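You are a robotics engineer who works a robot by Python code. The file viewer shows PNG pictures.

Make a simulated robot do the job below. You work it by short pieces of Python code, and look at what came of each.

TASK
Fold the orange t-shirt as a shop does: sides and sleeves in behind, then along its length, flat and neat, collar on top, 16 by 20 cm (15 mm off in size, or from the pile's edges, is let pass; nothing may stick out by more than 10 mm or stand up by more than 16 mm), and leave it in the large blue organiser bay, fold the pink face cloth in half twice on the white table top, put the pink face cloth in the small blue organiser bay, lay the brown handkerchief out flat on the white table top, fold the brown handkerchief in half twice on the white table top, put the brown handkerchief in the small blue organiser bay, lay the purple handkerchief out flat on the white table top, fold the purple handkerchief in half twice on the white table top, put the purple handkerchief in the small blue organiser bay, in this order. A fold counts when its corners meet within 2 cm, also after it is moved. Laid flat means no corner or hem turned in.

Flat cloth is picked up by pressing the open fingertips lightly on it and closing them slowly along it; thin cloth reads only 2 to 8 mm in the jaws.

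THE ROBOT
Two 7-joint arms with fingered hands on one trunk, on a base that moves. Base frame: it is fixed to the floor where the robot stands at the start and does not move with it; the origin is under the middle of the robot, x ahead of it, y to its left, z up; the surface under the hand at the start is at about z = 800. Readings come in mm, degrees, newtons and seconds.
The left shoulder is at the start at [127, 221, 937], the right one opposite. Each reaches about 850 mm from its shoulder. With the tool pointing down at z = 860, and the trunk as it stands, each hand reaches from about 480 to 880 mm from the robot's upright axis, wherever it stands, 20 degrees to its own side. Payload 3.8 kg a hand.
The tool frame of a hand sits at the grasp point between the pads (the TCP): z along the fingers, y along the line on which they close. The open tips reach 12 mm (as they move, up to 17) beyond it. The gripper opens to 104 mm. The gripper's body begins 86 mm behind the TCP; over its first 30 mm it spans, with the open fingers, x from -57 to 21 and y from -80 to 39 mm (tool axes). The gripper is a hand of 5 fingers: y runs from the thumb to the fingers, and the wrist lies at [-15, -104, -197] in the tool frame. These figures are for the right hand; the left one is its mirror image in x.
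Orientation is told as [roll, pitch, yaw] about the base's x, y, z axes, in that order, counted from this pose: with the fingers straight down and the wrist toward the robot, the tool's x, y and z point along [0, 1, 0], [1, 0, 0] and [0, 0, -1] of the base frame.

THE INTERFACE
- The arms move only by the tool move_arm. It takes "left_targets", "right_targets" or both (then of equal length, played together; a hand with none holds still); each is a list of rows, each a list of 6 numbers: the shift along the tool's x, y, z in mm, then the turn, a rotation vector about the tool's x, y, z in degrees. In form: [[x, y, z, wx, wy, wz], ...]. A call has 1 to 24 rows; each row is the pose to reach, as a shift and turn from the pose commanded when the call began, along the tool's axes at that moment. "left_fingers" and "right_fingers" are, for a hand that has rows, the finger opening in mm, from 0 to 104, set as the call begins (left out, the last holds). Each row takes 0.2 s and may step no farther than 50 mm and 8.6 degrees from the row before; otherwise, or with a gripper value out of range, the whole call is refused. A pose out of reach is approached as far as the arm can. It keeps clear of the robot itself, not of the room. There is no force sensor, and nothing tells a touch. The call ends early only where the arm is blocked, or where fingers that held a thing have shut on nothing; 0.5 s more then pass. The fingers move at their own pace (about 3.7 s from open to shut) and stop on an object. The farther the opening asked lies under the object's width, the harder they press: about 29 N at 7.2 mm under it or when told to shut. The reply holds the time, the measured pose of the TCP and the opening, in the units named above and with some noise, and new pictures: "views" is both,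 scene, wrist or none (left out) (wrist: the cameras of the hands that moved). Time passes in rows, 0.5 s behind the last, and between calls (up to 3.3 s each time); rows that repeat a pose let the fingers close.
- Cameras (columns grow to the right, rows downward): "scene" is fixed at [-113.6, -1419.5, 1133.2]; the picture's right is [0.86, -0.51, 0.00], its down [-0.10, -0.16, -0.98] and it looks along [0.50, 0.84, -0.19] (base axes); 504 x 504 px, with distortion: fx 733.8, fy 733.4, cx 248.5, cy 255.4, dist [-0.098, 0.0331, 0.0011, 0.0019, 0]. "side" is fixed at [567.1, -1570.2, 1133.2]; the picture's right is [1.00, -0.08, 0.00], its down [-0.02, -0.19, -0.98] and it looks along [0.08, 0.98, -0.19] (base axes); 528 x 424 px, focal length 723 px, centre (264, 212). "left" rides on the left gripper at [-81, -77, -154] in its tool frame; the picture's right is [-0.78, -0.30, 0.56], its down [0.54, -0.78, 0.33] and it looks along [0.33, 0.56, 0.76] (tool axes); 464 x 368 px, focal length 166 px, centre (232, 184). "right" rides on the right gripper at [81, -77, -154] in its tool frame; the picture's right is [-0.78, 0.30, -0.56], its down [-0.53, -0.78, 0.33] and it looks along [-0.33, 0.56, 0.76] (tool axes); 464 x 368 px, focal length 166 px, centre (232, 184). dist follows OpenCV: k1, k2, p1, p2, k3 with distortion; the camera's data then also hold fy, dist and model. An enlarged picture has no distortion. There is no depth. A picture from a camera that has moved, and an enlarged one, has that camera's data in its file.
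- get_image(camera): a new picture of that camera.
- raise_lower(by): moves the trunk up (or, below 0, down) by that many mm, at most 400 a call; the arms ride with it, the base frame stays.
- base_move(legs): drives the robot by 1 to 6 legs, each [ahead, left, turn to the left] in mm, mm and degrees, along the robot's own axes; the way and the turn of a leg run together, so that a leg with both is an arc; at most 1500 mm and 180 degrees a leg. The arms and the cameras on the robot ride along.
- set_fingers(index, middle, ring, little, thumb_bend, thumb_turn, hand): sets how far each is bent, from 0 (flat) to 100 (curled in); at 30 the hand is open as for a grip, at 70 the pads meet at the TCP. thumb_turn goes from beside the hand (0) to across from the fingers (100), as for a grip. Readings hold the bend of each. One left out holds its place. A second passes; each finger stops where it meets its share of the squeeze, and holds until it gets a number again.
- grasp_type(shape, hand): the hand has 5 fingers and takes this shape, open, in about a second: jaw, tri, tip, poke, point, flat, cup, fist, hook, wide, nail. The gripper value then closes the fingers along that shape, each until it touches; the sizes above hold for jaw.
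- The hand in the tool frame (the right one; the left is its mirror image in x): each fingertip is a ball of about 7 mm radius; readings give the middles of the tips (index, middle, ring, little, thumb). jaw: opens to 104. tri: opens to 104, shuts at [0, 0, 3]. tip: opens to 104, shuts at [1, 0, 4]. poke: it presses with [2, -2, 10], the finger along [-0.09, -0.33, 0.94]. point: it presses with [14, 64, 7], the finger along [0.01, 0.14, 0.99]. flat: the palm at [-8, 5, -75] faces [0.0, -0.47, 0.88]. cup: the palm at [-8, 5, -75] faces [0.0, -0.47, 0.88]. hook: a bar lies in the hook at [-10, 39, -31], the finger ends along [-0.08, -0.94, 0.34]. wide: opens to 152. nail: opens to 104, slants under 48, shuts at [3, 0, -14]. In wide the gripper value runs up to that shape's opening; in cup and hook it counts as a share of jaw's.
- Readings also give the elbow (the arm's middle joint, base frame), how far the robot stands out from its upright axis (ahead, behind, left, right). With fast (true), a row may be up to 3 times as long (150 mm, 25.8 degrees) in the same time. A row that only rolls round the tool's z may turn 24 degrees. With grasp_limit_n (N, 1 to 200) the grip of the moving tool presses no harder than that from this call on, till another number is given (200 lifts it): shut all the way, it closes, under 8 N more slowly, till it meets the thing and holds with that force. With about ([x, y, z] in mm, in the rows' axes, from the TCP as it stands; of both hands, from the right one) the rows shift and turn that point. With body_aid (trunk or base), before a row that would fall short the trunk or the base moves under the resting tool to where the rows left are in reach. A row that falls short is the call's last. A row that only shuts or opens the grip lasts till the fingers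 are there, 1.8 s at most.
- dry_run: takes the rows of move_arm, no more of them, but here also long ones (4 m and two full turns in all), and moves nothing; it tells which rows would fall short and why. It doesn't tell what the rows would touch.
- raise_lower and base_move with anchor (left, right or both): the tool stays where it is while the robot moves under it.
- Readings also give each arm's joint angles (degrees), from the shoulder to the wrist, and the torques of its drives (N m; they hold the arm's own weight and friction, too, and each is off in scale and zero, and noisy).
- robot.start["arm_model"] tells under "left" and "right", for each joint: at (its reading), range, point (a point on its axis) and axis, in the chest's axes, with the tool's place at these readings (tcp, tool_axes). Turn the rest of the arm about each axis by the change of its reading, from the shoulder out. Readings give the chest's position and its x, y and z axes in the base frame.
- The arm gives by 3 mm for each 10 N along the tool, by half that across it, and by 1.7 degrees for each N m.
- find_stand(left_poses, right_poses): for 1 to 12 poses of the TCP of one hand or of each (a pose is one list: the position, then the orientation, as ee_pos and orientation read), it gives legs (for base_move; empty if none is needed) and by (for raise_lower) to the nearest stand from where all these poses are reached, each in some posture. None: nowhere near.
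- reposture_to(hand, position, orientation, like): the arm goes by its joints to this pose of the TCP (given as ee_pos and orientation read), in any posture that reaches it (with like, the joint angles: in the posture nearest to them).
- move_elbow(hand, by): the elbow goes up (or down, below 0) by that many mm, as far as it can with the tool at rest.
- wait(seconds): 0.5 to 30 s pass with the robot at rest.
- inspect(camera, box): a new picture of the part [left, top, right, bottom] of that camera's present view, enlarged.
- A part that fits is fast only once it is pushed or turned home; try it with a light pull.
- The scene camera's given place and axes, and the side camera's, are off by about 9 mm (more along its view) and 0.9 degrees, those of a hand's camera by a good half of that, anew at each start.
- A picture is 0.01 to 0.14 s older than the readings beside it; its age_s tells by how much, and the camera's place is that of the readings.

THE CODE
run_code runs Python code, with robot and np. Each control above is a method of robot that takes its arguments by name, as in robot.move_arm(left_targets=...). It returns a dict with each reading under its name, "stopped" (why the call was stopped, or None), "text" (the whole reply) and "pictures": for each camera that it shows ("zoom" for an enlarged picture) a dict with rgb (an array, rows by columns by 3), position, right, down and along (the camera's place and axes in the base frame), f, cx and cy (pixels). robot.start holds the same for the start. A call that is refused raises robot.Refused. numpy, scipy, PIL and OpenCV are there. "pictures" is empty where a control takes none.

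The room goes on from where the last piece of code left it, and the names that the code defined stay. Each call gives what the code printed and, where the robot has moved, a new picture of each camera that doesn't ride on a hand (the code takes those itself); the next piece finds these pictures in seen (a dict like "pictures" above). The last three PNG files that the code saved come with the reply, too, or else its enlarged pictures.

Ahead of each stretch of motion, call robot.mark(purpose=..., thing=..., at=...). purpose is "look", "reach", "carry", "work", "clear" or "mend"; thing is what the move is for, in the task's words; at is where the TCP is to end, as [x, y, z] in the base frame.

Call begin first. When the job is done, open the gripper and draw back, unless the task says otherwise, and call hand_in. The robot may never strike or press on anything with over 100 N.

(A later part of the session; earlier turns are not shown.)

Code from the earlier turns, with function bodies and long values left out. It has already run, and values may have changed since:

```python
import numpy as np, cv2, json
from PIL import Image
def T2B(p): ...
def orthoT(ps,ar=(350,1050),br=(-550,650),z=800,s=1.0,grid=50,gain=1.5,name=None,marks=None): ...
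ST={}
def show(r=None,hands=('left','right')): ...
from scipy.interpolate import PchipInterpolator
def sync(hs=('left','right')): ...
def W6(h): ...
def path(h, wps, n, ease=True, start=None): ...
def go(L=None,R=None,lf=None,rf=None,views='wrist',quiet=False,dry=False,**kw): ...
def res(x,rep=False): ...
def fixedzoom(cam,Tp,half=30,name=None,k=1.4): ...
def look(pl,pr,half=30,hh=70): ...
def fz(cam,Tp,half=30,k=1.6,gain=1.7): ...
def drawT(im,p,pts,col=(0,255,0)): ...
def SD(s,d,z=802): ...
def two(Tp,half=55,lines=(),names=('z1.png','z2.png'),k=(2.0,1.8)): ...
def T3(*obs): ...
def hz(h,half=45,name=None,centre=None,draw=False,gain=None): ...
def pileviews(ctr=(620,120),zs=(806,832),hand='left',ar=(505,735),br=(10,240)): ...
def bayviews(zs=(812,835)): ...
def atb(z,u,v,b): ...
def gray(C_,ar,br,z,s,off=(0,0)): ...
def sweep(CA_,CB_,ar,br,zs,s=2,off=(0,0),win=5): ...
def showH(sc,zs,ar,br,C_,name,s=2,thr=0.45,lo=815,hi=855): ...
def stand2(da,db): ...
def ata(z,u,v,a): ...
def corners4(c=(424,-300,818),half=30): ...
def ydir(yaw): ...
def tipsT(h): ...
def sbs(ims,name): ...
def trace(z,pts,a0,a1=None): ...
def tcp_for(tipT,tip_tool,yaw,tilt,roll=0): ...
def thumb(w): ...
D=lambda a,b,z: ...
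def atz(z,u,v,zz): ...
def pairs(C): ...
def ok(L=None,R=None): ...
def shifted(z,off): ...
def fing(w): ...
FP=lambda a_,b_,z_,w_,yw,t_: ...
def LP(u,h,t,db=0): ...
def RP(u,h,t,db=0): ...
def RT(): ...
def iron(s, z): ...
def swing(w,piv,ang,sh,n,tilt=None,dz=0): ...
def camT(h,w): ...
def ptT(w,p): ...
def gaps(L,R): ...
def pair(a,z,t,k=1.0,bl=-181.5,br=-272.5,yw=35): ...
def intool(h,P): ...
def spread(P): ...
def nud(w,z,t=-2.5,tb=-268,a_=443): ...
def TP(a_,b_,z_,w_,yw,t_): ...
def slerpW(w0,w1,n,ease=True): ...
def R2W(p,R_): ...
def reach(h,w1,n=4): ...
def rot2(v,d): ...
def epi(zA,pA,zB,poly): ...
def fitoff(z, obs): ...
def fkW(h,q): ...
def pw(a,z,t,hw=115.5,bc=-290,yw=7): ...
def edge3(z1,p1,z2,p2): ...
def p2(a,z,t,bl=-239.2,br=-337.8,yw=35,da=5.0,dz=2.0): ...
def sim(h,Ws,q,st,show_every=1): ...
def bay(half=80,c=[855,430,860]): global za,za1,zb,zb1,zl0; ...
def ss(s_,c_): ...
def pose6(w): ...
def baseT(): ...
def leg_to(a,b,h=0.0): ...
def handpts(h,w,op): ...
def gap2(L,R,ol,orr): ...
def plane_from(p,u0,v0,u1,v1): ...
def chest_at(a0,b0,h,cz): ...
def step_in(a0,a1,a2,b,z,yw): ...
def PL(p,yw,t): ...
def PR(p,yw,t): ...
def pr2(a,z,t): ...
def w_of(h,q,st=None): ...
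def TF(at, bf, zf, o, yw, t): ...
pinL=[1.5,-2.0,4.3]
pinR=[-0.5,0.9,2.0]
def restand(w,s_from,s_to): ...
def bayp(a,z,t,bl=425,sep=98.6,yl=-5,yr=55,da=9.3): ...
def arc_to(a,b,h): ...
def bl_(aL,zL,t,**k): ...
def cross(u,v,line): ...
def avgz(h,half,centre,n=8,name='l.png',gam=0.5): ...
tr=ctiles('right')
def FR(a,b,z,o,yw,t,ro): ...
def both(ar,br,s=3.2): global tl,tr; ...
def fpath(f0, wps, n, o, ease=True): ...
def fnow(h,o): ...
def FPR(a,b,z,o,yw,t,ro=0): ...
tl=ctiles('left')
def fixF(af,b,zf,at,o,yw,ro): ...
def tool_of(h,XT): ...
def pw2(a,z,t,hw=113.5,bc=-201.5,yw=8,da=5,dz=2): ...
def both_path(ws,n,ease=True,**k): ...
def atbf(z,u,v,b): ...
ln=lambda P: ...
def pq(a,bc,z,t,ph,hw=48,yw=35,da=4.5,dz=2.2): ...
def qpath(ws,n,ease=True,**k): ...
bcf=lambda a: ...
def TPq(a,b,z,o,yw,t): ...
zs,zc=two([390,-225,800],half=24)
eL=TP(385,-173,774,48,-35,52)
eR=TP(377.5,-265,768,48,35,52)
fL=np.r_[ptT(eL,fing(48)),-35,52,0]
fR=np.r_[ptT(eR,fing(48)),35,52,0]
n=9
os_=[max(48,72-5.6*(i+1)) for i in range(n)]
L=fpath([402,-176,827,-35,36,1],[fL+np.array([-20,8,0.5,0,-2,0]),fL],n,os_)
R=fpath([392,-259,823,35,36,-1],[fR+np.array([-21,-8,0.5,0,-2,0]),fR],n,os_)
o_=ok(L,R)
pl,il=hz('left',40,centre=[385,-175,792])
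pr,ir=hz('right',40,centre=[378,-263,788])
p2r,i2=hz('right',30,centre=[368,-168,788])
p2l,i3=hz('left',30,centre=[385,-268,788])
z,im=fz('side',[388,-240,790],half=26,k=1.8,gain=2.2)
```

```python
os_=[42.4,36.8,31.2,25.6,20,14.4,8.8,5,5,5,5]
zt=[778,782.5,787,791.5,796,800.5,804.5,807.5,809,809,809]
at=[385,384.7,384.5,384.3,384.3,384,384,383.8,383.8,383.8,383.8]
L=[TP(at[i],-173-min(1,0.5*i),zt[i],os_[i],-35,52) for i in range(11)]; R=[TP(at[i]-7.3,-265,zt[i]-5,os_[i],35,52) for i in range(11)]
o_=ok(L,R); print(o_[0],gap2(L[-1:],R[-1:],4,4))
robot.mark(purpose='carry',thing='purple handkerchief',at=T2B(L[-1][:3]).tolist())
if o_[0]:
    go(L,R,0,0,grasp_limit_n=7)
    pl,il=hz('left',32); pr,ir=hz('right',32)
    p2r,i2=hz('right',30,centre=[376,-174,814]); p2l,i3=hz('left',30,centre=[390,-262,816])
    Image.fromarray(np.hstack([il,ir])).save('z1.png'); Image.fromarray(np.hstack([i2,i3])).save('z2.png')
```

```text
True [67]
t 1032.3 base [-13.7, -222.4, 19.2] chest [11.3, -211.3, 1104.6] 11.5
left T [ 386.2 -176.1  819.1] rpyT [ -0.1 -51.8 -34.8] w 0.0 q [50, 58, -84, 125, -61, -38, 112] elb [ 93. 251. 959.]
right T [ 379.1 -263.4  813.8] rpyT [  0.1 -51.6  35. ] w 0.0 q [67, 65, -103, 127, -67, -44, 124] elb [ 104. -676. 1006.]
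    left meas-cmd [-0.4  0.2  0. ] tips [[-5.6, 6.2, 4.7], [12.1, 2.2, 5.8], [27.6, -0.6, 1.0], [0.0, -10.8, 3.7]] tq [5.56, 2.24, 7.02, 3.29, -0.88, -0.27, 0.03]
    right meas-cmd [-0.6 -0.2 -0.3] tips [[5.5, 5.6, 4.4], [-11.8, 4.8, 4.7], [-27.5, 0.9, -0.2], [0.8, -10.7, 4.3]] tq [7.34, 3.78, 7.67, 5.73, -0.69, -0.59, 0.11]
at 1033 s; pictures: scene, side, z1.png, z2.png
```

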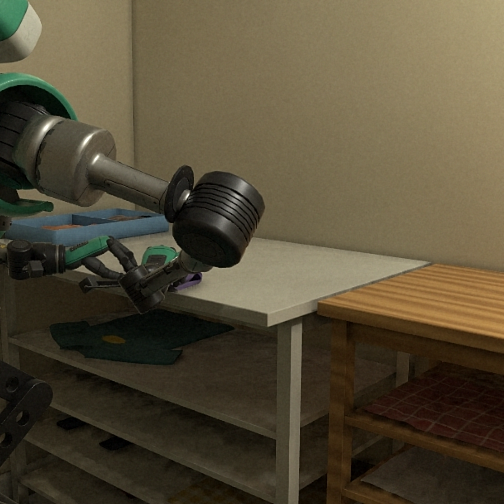

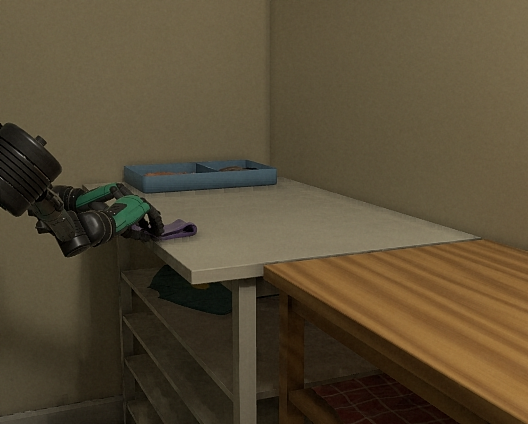

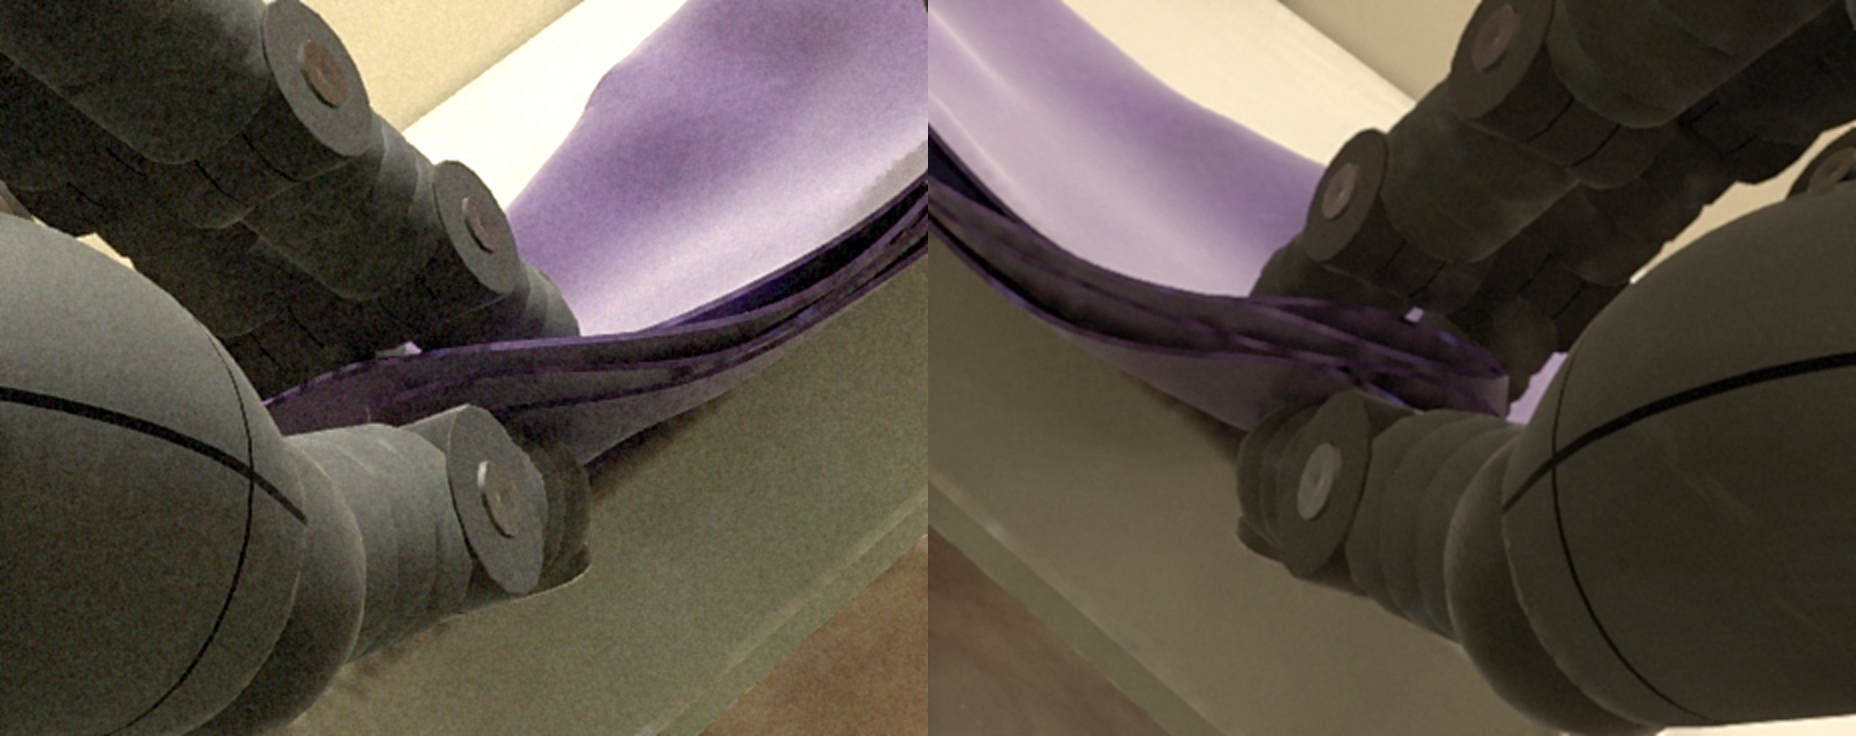

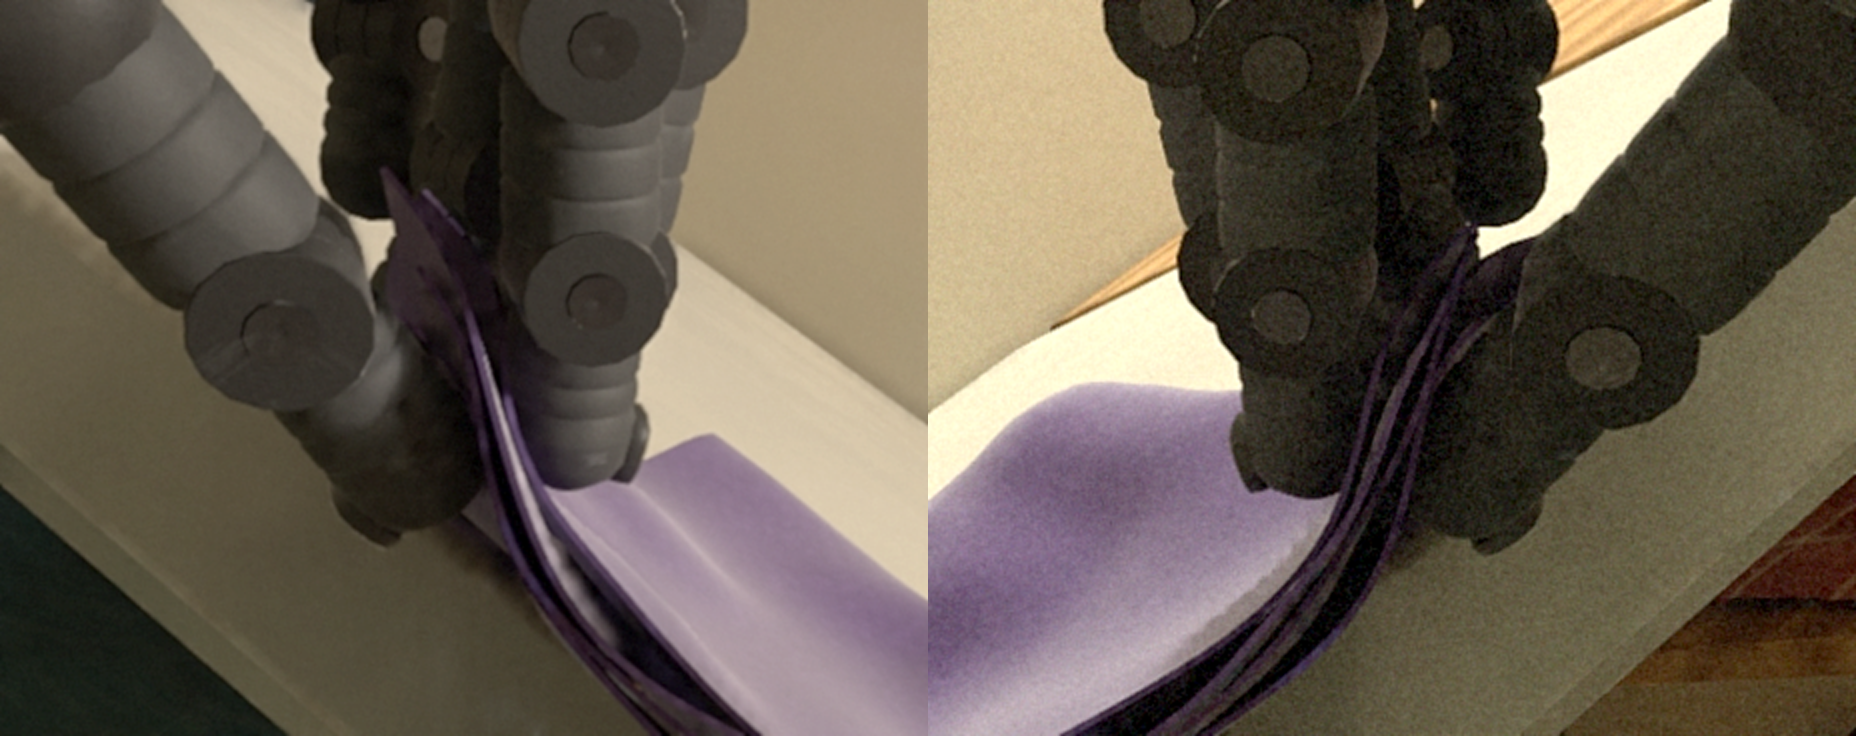

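```python
print(pinL,pinR)
pinL=np.array([-1.0,-3,4.5]); pinR=np.array([1.0,-3,4.4])
pL=ptT(W6('left'),pinL); pR=ptT(W6('right'),pinR); dT=pL-pR; cc=(pL+pR)/2; bc=cc[1]; print(pL,pR,dT,cc)
SF=(124,8,20)
SEP=dT[1]+3.0
cl,cr=bayp(875,992,38,bl=424,sep=SEP)
CLw=restand(cl,SF,baseT()); CRw=restand(cr,SF,baseT()); print(np.round(CLw,1),np.round(CRw,1))
ws=[pr2(*w) for w in [(392,840,50),(414,882,46),(452,918,41),(490,948,38)]]
L=path('left',[w[0] for w in ws]+[CLw],22); R=path('right',[w[1] for w in ws]+[CRw],22)
print(ok(L,R),gap2(L,R,4,4))
print([round(float(np.linalg.norm(ptT(l,pinL)-ptT(r_,pinR))),1) for l,r_ in zip(L,R)])
q=sim('left',L,np.array(ST['left_joint angles'],float),stand2(0,0),3); q=sim('right',R,np.array(ST['right_joint angles'],float),stand2(0,0),3)
```

```text
[1.5, -2.0, 4.3] [-0.5, 0.9, 2.0]
[ 387.46005794 -178.14980713  813.93488366] [ 380.43965374 -261.38688254  808.9964498 ] [ 7.0204042  83.23707542  4.93843385] [ 383.94985584 -219.76834483  811.46566673]
[766.6 -69.3 999.2 -24.8  38.    0. ] [ 728.9 -149.4  995.5   35.2   38.     0. ]
(True, 'every row is in reach\nleft fingertips at the last pose, as now bent (base frame): [[755.0, 177.0, 999.0], [755.0, 194.0, 996.0], [751.0, 210.0, 998.0], [746.0, ') [67, 67, 67, 67, 67, 67, 67, 68, 69, 69, 71, 73, 74, 74, 75, 74, 74, 74, 73, 72, 72, 71]
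[83.8, 83.9, 84.1, 84.4, 84.7, 85.2, 85.7, 86.6, 87.6, 88.1, 90.0, 91.3, 92.0, 92.3, 92.2, 91.8, 91.1, 90.3, 89.4, 88.4, 87.6, 86.8]
[ 389. -176.  830.  -35.   51.    0.] err 0 0 [ 52.  59. -83. 127. -57. -37. 109.] elb [ 95. 253. 965.] wr [218. -38. 872.]
[ 407. -177.  874.  -35.   48.    0.] err 0 0 [ 62.  60. -83. 131. -35. -36.  96.] elb [112. 257. 991.] wr [239. -40. 930.]
[ 448. -177.  919.  -35.   42.    0.] err 0 0 [ 79.  58. -86. 128.  -5. -35.  81.] elb [ 144.  251. 1030.] wr [285. -44. 996.]
[ 509. -177.  961.  -35.   38.    0.] err 0 0 [ 94.  52. -90. 116.  19. -31.  70.] elb [ 178.  232. 1072.] wr [ 351.  -48. 1052.]
[ 582. -162.  980.  -34.   38.    0.] err 0 0 [101.  46. -94. 100.  30. -23.  63.] elb [ 202.  209. 1095.] wr [ 420.  -37. 1071.]
[ 655. -132.  993.  -31.   38.    0.] err 0 0 [ 109.   38. -103.   81.   44.  -13.   56.] elb [ 224.  178. 1123.] wr [ 487.  -15. 1084.]
[719. -98. 998. -27.  38.   0.] err 0 0 [ 121.   24. -130.   60.   64.    3.   57.] elb [ 245.  119. 1169.] wr [ 545.    9. 1089.]
[767. -69. 999. -25.  38.   0.] err 0 0 [ 116.   12. -145.   35.   46.   15.   92.] elb [ 265.   62. 1146.] wr [ 588.   30. 1090.]
[ 382. -263.  824.   35.   51.    0.] err 0 0 [  68.   65. -103.  128.  -64.  -43.  123.] elb [ 104. -677. 1010.] wr [ 211. -401.  866.]
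[ 397. -263.  864.   35.   48.    0.] err 0 0 [  75.   68. -100.  133.  -47.  -38.  113.] elb [ 105. -683. 1032.] wr [ 228. -400.  918.]
[ 431. -263.  906.   35.   43.    0.] err 0 0 [  89.   67. -100.  132.  -20.  -32.   98.] elb [ 122. -680. 1061.] wr [ 267. -396.  979.]
[ 484. -262.  950.   35.   38.    0.] err 0 0 [ 106.   61. -105.  123.    8.  -27.   84.] elb [ 152. -664. 1102.] wr [ 326. -392. 1041.]
[ 551. -250.  972.   35.   38.    0.] err 0 0 [ 111.   51. -107.  108.   17.  -21.   81.] elb [ 189. -632. 1122.] wr [ 393. -380. 1063.]
[ 620. -219.  987.   35.   38.    0.] err 0 0 [ 114.   37. -110.   89.   24.  -14.   79.] elb [ 230. -575. 1141.] wr [ 462. -349. 1078.]
[ 682. -181.  994.   35.   38.    0.] err 0 0 [ 116.   20. -118.   65.   34.   -5.   80.] elb [ 261. -496. 1154.] wr [ 524. -311. 1085.]
[ 729. -149.  996.   35.   38.    0.] err 0 0 [ 116.   -1. -138.   37.   43.    9.   93.] elb [ 271. -400. 1147.] wr [ 571. -279. 1087.]
at 1033 s; pictures: scene, side
```

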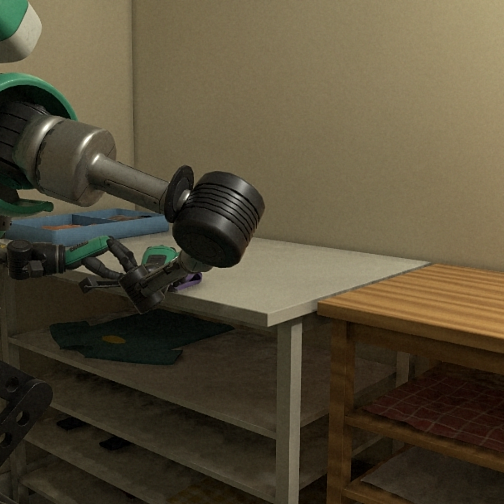

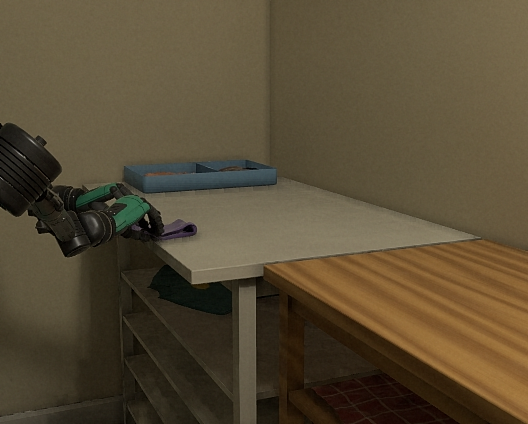

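```python
zs,zc=two([835,400,845],half=30)
```

```text
at 1033 s; pictures: z1.png, z2.png
```

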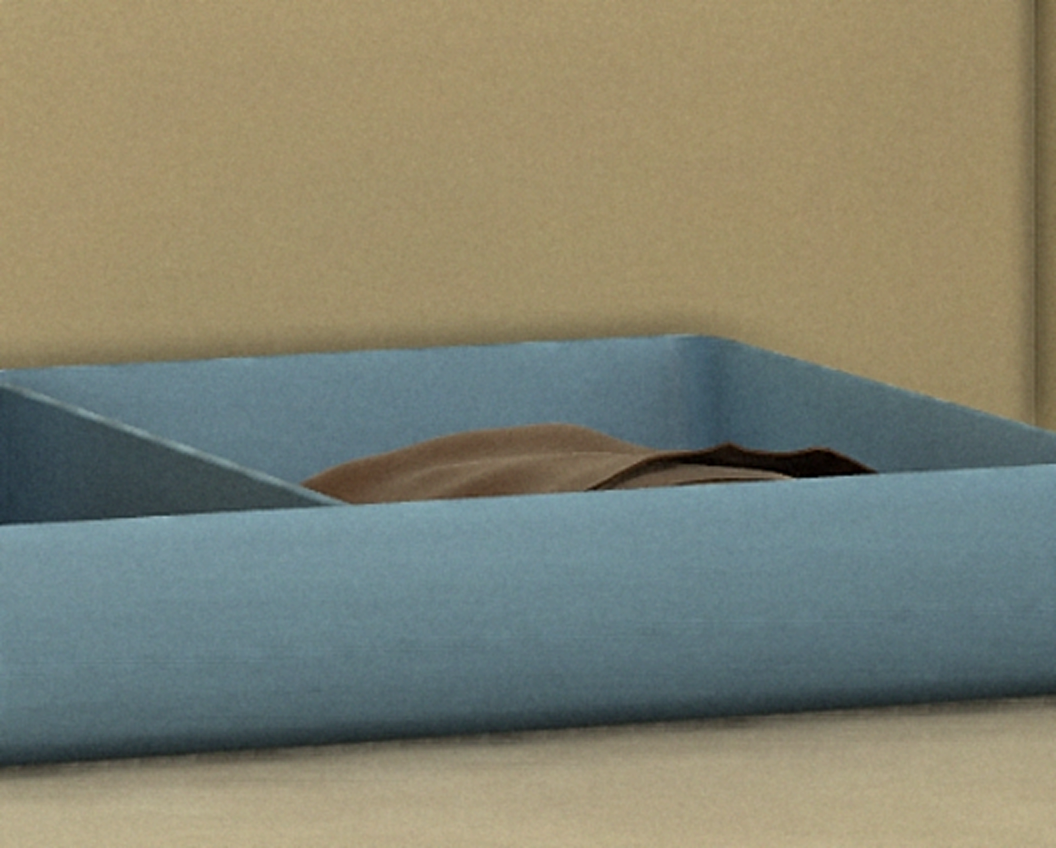

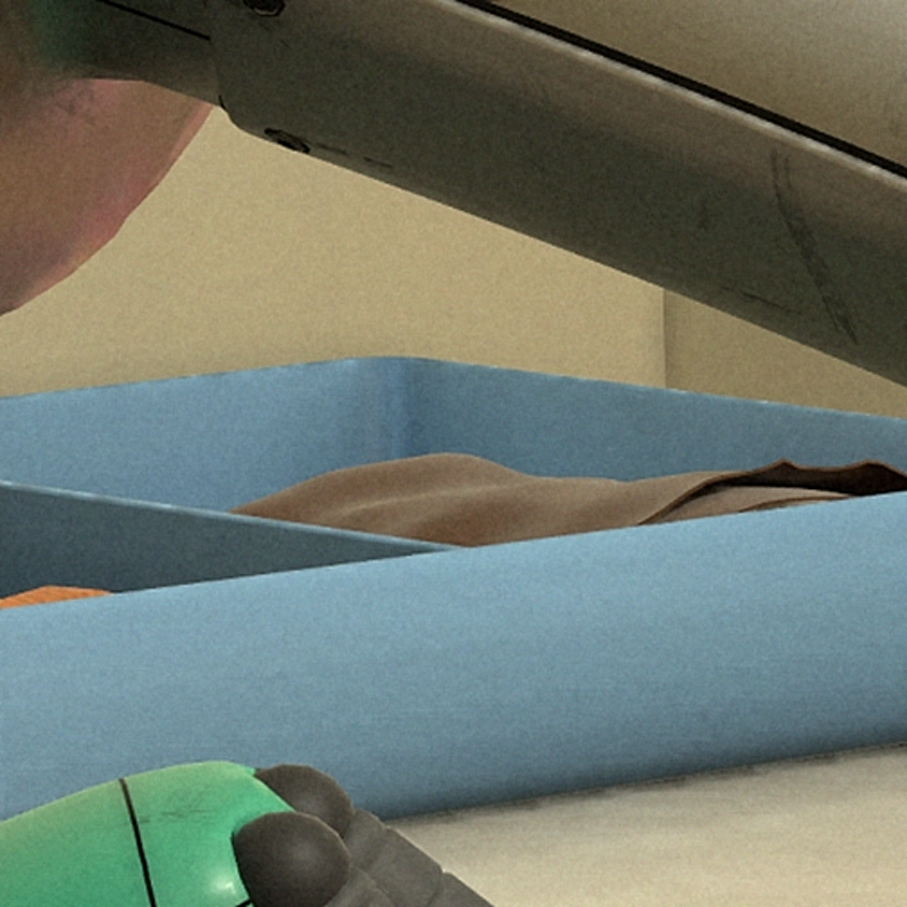

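```python
def gp(a,b,z,t,ph,yl,yr,sep,off):
    # pinch-pair pose: centre, tilt, hem rotation, hand yaws, true separation, told offset L-R
    s,c=np.sin(np.radians(ph)),np.cos(np.radians(ph)); h=np.array([-s,c,0])*sep/2+np.array(off)/2; C=np.array([a,b,z])
    return PL(C+h,yl,t),PR(C-h,yr,t)
def gpath(ws,n,ease=True):
    P_=np.array(ws,float); d=np.linalg.norm(np.diff(P_[:,:3],axis=0),axis=1)+3*np.abs(np.diff(P_[:,3:7],axis=0)).max(1)+1e-3
    s=np.r_[0,np.cumsum(d)]/d.sum(); f=PchipInterpolator(s,P_,axis=0); t=np.arange(1,n+1)/n
    if ease: t=0.5*t+0.5*(0.5-0.5*np.cos(np.pi*t))
    W=[gp(*w[:8],w[8:11]) for w in f(t)]; return [w[0] for w in W],[w[1] for w in W]
SEPT=dT[1]-3.0
o0=[dT[0],3.0,dT[2]]
# bay pose -> same pose relative to the present stand
bay0=[872,382,992]; cw=restand(bay0+[0,0,0],SF,baseT()); rot=cw[3]
ob=np.array([9.3,6.5,3.6]); s_,c_=np.sin(np.radians(rot)),np.cos(np.radians(rot)); obr=[c_*ob[0]-s_*ob[1],s_*ob[0]+c_*ob[1],ob[2]]
ws=[[cc[0],cc[1],cc[2],52,0,-35,35,SEPT]+o0,[392,cc[1],840,50,0,-35,35,SEPT]+o0,[414,cc[1],882,46,0,-35,35,SEPT]+o0,[452,cc[1],920,41,0,-35,35,SEPT]+o0,[500,cc[1]+4,955,38,-1,-35,35,SEPT,8,3.5,4.5],
    [cw[0],cw[1],cw[2],38,rot,-5+rot,55+rot,SEPT]+obr]
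print(cw,SEPT)
L,R=gpath(ws,24); print(ok(L,R)[0],min(gap2(L,R,4,4)))
print([round(float(np.linalg.norm(ptT(l,pinL)-ptT(r_,pinR))),1) for l,r_ in zip(L,R)])
L1,R1=L[:9],R[:9]; print(np.round(L1[-1]),np.round(L[-1]),np.round(R[-1]))
```

```text
[ 745.10683531 -107.30960425  992.          -19.8           0.
    0.        ] 80.23707541551468
True 64
[83.7, 83.7, 83.7, 83.7, 83.7, 83.7, 83.7, 83.7, 83.9, 84.3, 84.4, 84.6, 84.8, 85.0, 85.2, 85.5, 85.8, 86.0, 86.3, 86.5, 86.8, 87.0, 87.2, 87.3]
[ 474. -176.  944.  -35.   39.    0.] [764. -67. 999. -25.  38.   0.] [ 726. -148.  996.   35.   38.    0.]
at 1033 s; pictures: scene, side
```

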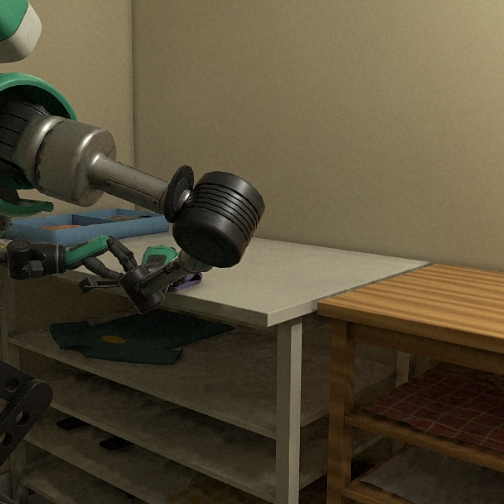

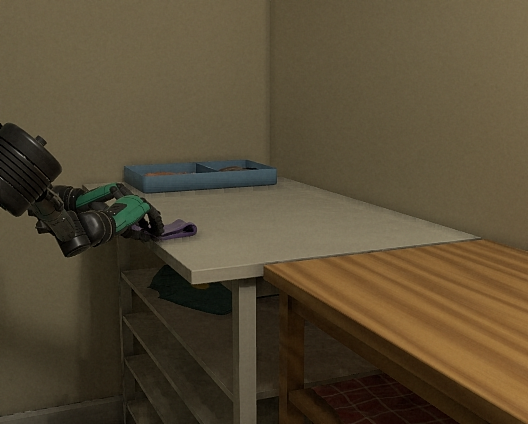

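```python
L,R=gpath(ws[:5],11); o_=ok(L,R); print(o_[0])
robot.mark(purpose='carry',thing='purple handkerchief',at=T2B(L[-1][:3]).tolist())
if o_[0]:
    go(L,R)
    zs,zc=two([505,-217,910],half=42)
    p2r,i2=hz('right',30,centre=W6('left')[:3]-[10,3,4]); p2l,i3=hz('left',30,centre=W6('right')[:3]+[10,3,4]); Image.fromarray(np.hstack([i2,i3])).save('z3.png')
```

```text
True
t 1035.3 base [-13.7, -222.4, 19.2] chest [11.5, -211.2, 1104.1] 11.5
left T [ 504.7 -173.5  962.7] rpyT [  0.3 -38.  -35.5] w 0.0 q [96, 53, -91, 117, 19, -30, 70] elb [ 174.  236. 1078.]
right T [ 495.5 -257.9  957.9] rpyT [ -0.3 -38.   35.4] w 0.0 q [108, 59, -105, 121, 11, -27, 82] elb [ 159. -659. 1107.]
    left meas-cmd [-0.2 -0.6  0.1] tips [[-5.6, 6.2, 4.7], [12.1, 2.2, 5.8], [27.6, -0.6, 1.0], [-0.6, -10.2, 4.9]] tq [9.07, -0.2, 10.76, 0.13, -0.68, 0.24, -0.01]
    right meas-cmd [-0.1  0.8 -0.2] tips [[5.5, 5.6, 4.4], [-11.0, 5.2, 4.3], [-27.5, 0.9, -0.2], [0.8, -10.7, 4.3]] tq [10.27, 0.77, 11.01, -0.08, -0.52, 0.14, 0.11]
at 1035 s; pictures: scene, side, z1.png, z2.png, z3.png
```

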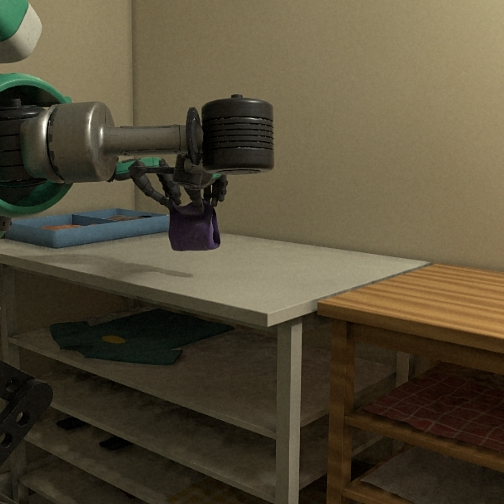

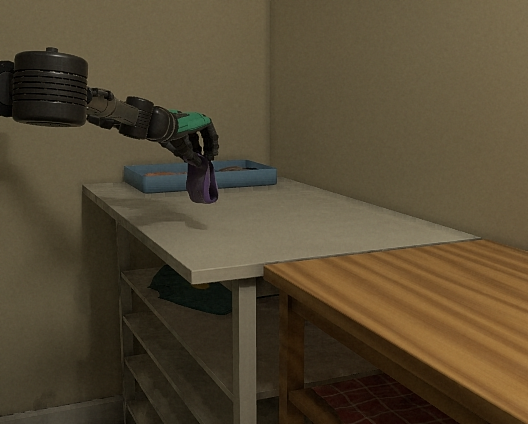

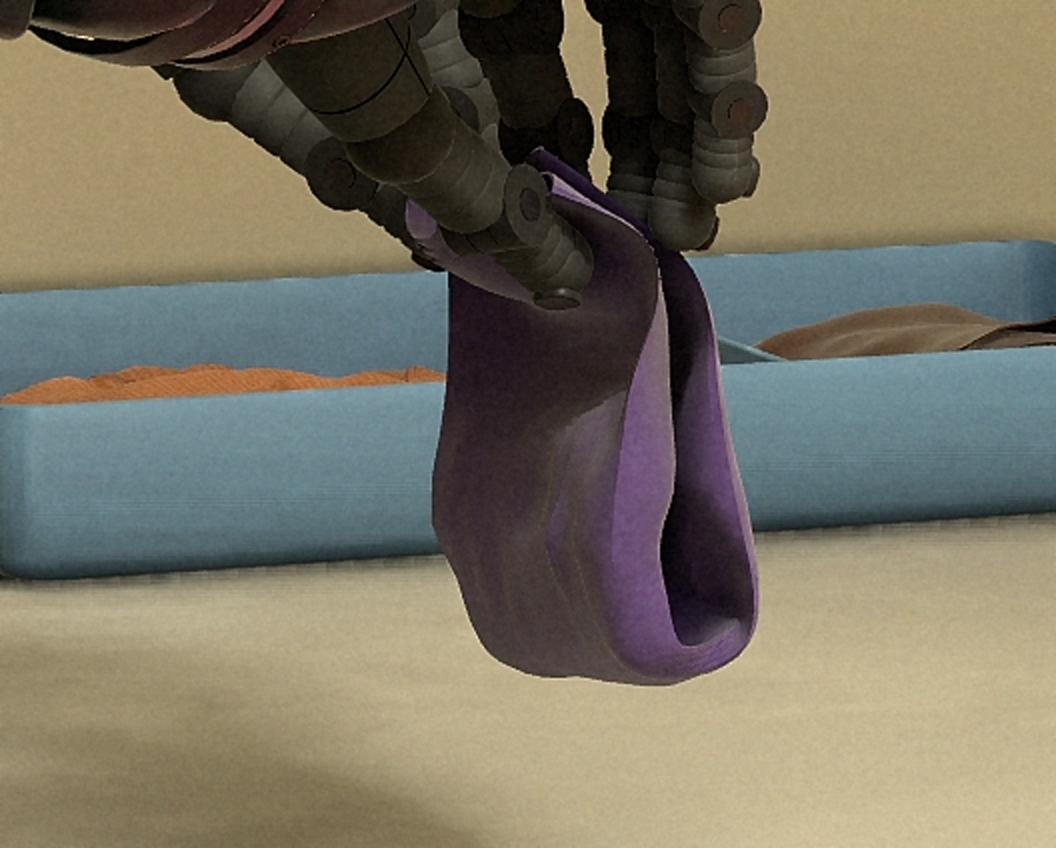

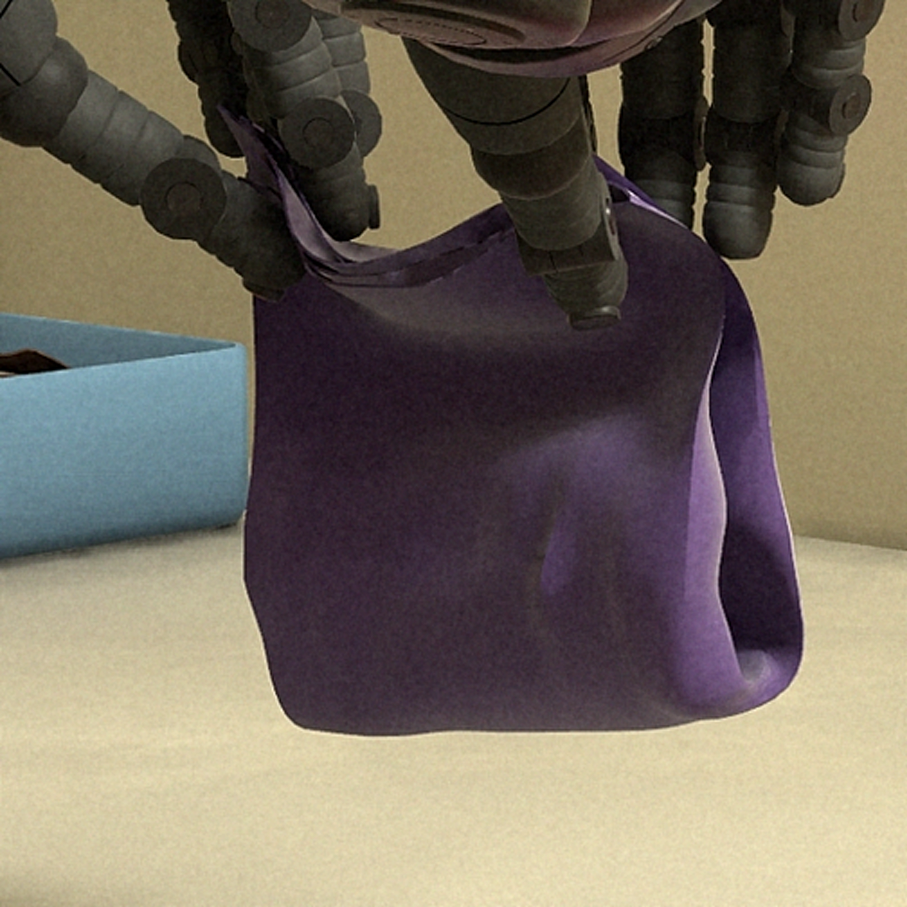

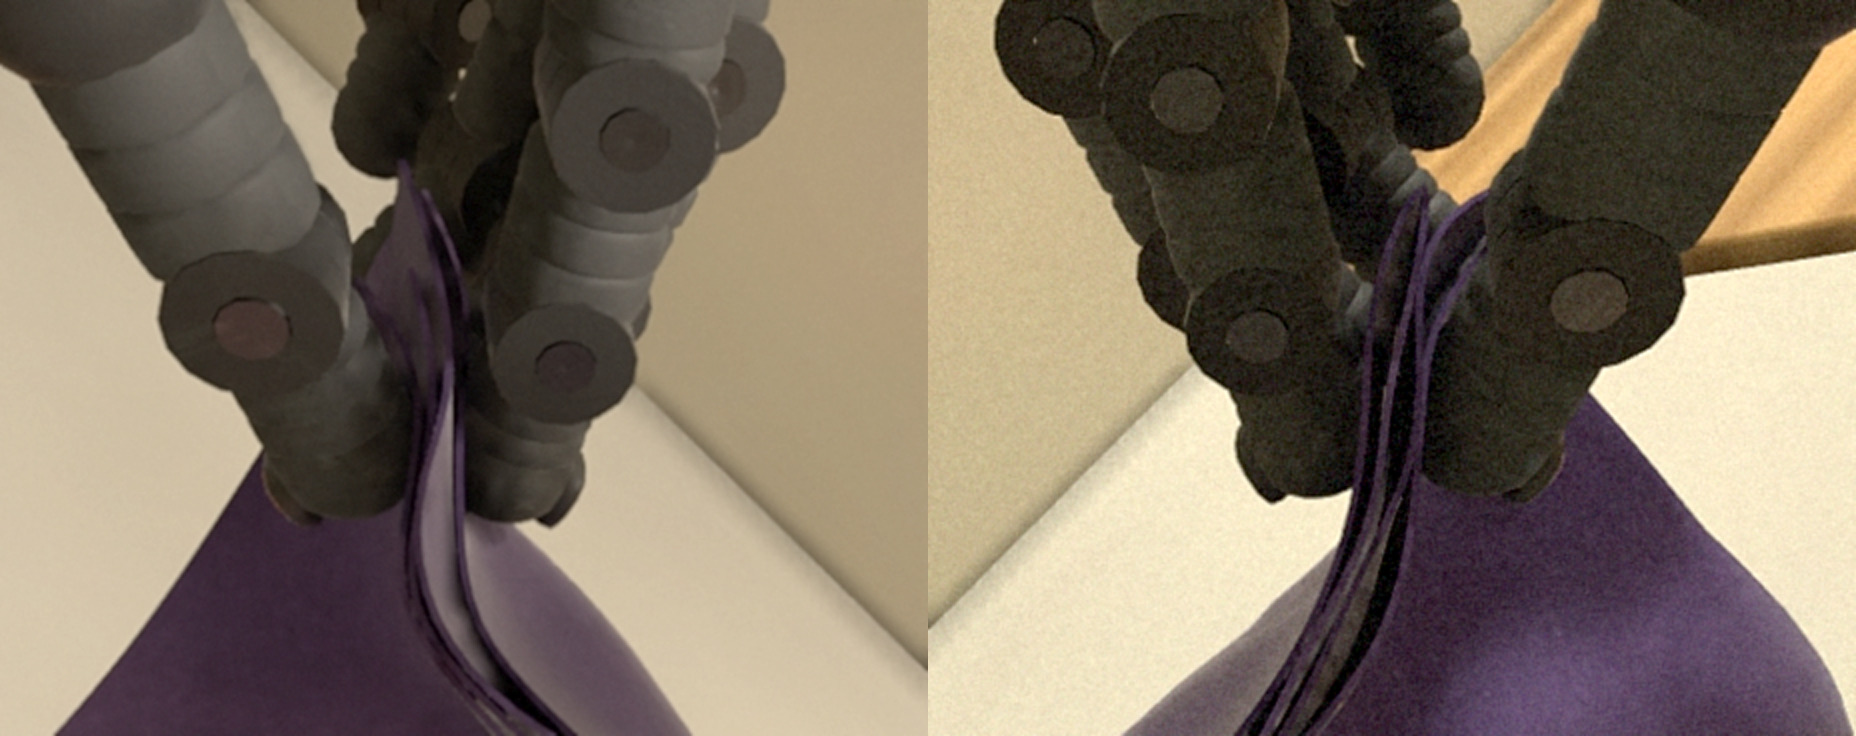

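```python
print('bottom',atbf(zs,660,684,-265),atbf(zs,540,675,-170))
bay0=[876,376,992]; cw=restand(bay0+[0,0,0],SF,baseT()); rot=cw[3]
w2=[ws[4],[cw[0],cw[1],cw[2],38,rot,-5+rot,55+rot,SEPT]+obr]
L,R=gpath(w2,14); o_=ok(L,R); print(o_[0],min(gap2(L,R,4,4)))
robot.mark(purpose='carry',thing='purple handkerchief',at=T2B([880,420,996]).tolist())
if o_[0]:
    go(L,R,views=None)
    print(arc_to(*SF))
```

```text
bottom [ 516.12731609 -265.          861.46105696] [ 521.48742862 -170.          847.30653355]
True 65
t 1038.7 base [-13.7, -222.4, 19.2] chest [11.1, -211.6, 1105.0] 11.4
left T [ 766.   -75.4 1000. ] rpyT [  0.2 -38.1 -24.9] w 0.0 q [117, 11, -146, 36, 50, 15, 90] elb [ 265.   60. 1149.]
right T [ 727.6 -154.2  995.1] rpyT [ -0.2 -37.8  35.4] w 0.0 q [116, 0, -138, 39, 44, 9, 91] elb [ 270. -405. 1150.]
    left meas-cmd [ 0.  -1.4  0.8] tips [[-5.6, 6.2, 4.7], [12.1, 2.2, 5.8], [27.6, -0.6, 1.0], [-0.6, -10.2, 4.9]] tq [13.56, 1.09, 3.62, -4.99, 0.27, -0.36, -0.02]
    right meas-cmd [-0.4  0.4 -0.4] tips [[6.5, 5.2, 4.7], [-11.0, 5.2, 4.3], [-27.5, 0.9, -0.2], [0.3, -9.9, 3.7]] tq [16.65, 2.24, 4.7, -7.41, 0.3, 0.01, 0.05]
[244.82943192487295, 174.66251028096903, 19.8]
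at 1039 s; pictures: scene, side
```

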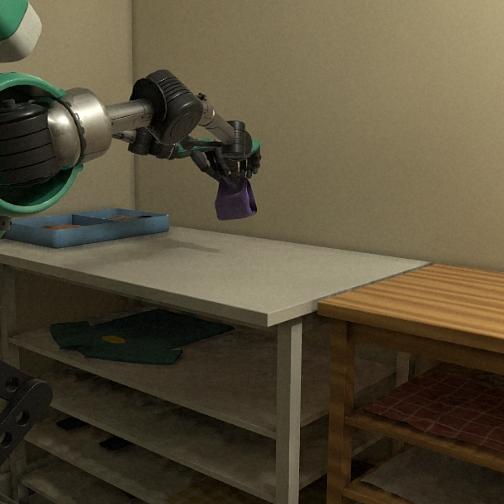

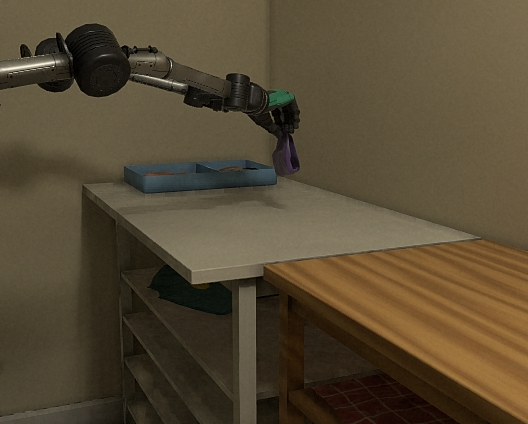

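```python
r=robot.base_move(legs=[arc_to(*SF)]); show(r); sync(); print(baseT())
zs,zc=two([860,380,895],half=36)
both((720,960),(270,560),2.4)
```

```text
t 1042.1 base [108.4, 54.0, 39.5] chest [131.8, 70.1, 1104.9] 11.4
left T [879.6 423.8 999.9] rpyT [  0.2 -38.2  -5.1] w 0.0 q [117, 11, -146, 36, 50, 15, 89] elb [ 362.  382. 1150.]
right T [870.1 336.7 994.9] rpyT [ -0.2 -37.8  55.2] w 0.0 q [116, 0, -138, 39, 44, 9, 91] elb [ 525.  -54. 1150.]
(np.float64(120.07489393565241), np.float64(15.76641513920732), np.float64(20.5))
at 1042 s; pictures: scene, side, z1.png, z2.png, o.png
```

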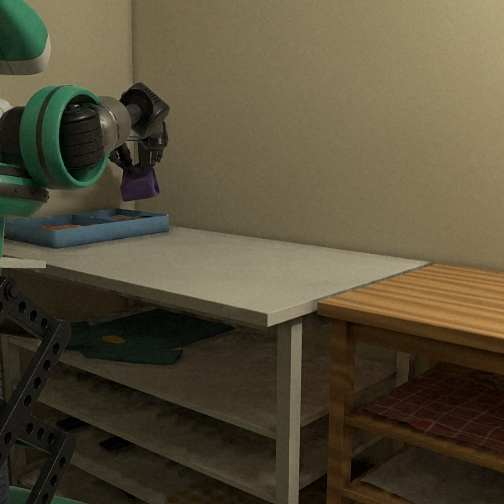

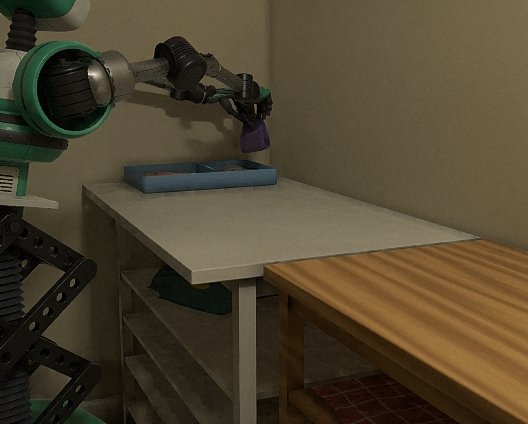

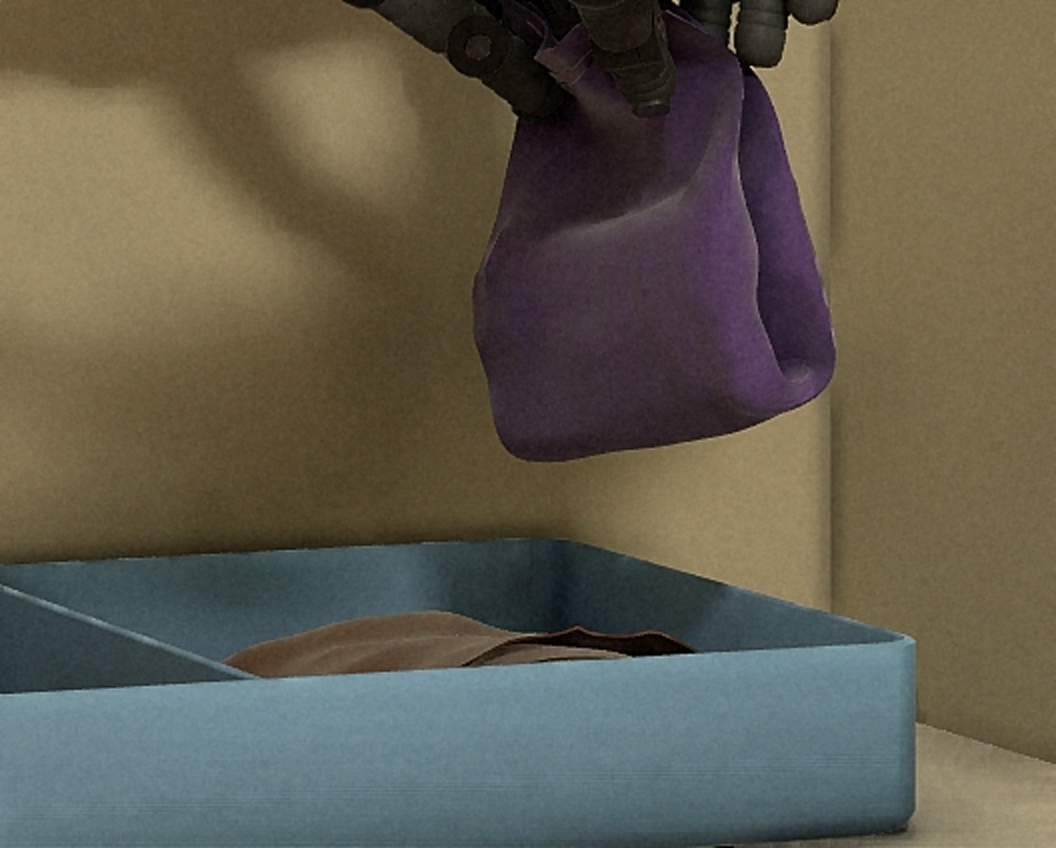

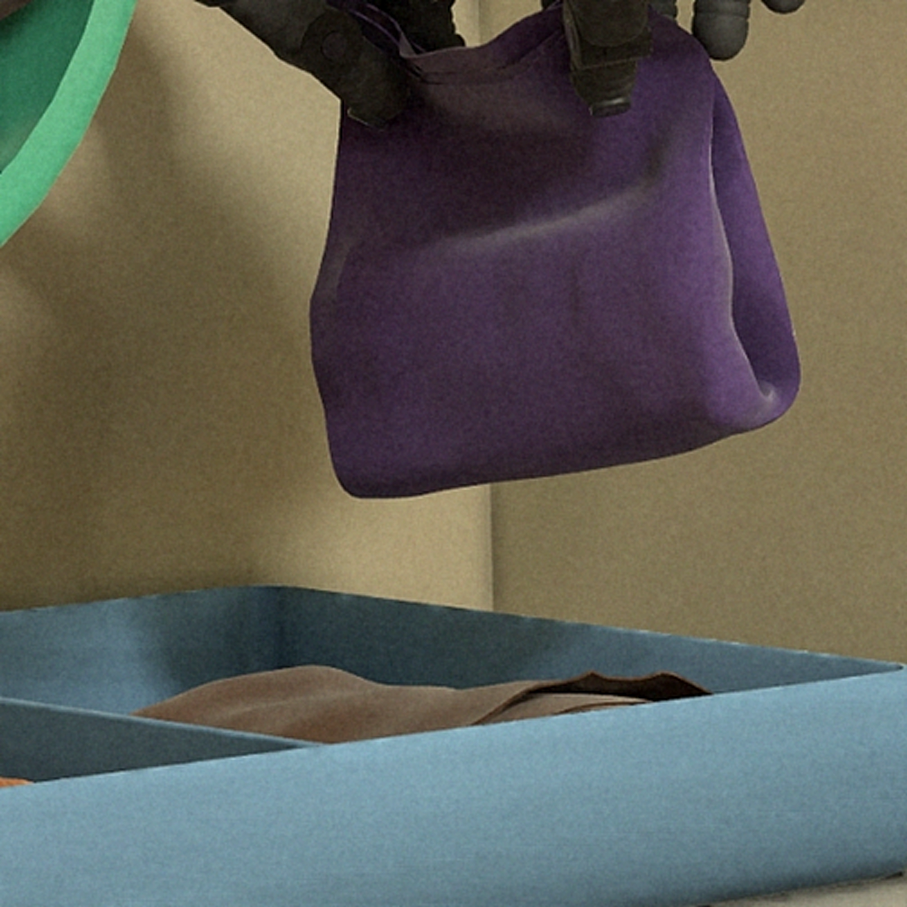

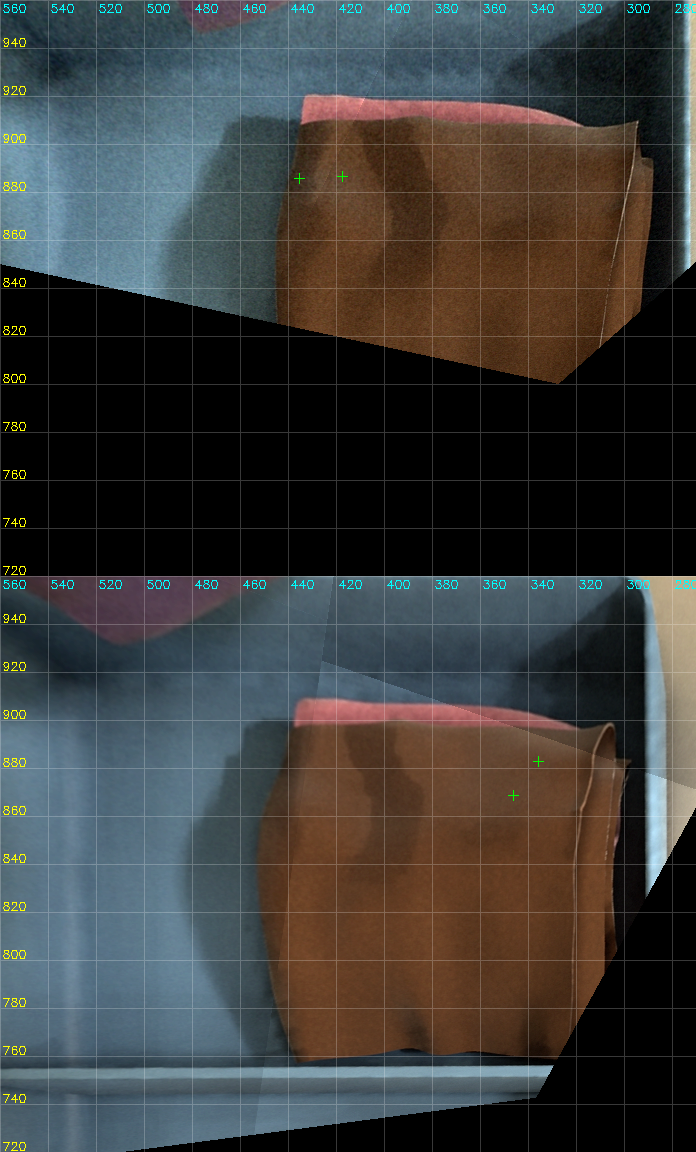

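```python
print('bottom left'); T3((zs,535,460),(zc,370,497)); print('bottom right front'); T3((zs,745,420),(zc,725,432)); print('right back'); T3((zs,832,375),(zc,798,395))
print('brown hump'); T3((zs,430,611),(zc,315,665)); print('brown peak r'); T3((zs,580,627),(zc,590,673)); T3((zs,660,632),(zc,665,672)); print('rim corner'); T3((zs,908,638),(zc,903,665))
print('thumbs',T3((zs,545,92),(zc,377,97)),np.round(tipsT('left')[4],1),T3((zs,648,82),(zc,607,85)),np.round(tipsT('right')[4],1))
a_=orthoT(tl,(730,950),(270,560),z=850,s=2.4,grid=20,gain=2.6); b_=orthoT(tr,(730,950),(270,560),z=846,s=2.4,grid=20,gain=2.4); Image.fromarray(np.vstack([a_,b_])).save('o.png')
```

```text
bottom left
[888.2 446.9 878.5] [array([-0.4,  0.5]), array([ 0.6, -0.8])]
bottom right front
[897.5 326.3 901.6] [array([-0.3, -3.7]), array([0.8, 3.8])]
right back
[922.8 328.1 910.2] [array([-0.4,  3. ]), array([ 0.6, -3.4])]
brown hump
[846.2 418.8 843.1] [array([-0.4,  0.1]), array([ 0.7, -0.4])]
brown peak r
[849.2 321.6 849.9] [array([-0.4,  1.2]), array([ 0.6, -1.6])]
[870.2 318.9 848.1] [array([-0.4,  0.2]), array([ 0.7, -0.4])]
rim corner
[933.5 304.1 844.8] [array([-0.4, -0.1]), array([ 0.7, -0.1])]
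[890.1 442.4 977.4] [array([-0.4,  1.2]), array([ 0.6, -1.5])]
[878.5 344.4 986. ] [array([-0.4,  2.5]), array([ 0.6, -2.9])]
thumbs [890.10241717 442.44800119 977.4242137 ] [874.6 423.7 989.7] [878.50195886 344.37704159 985.95239146] [866.7 332.3 985.9]
at 1042 s; pictures: o.png
```

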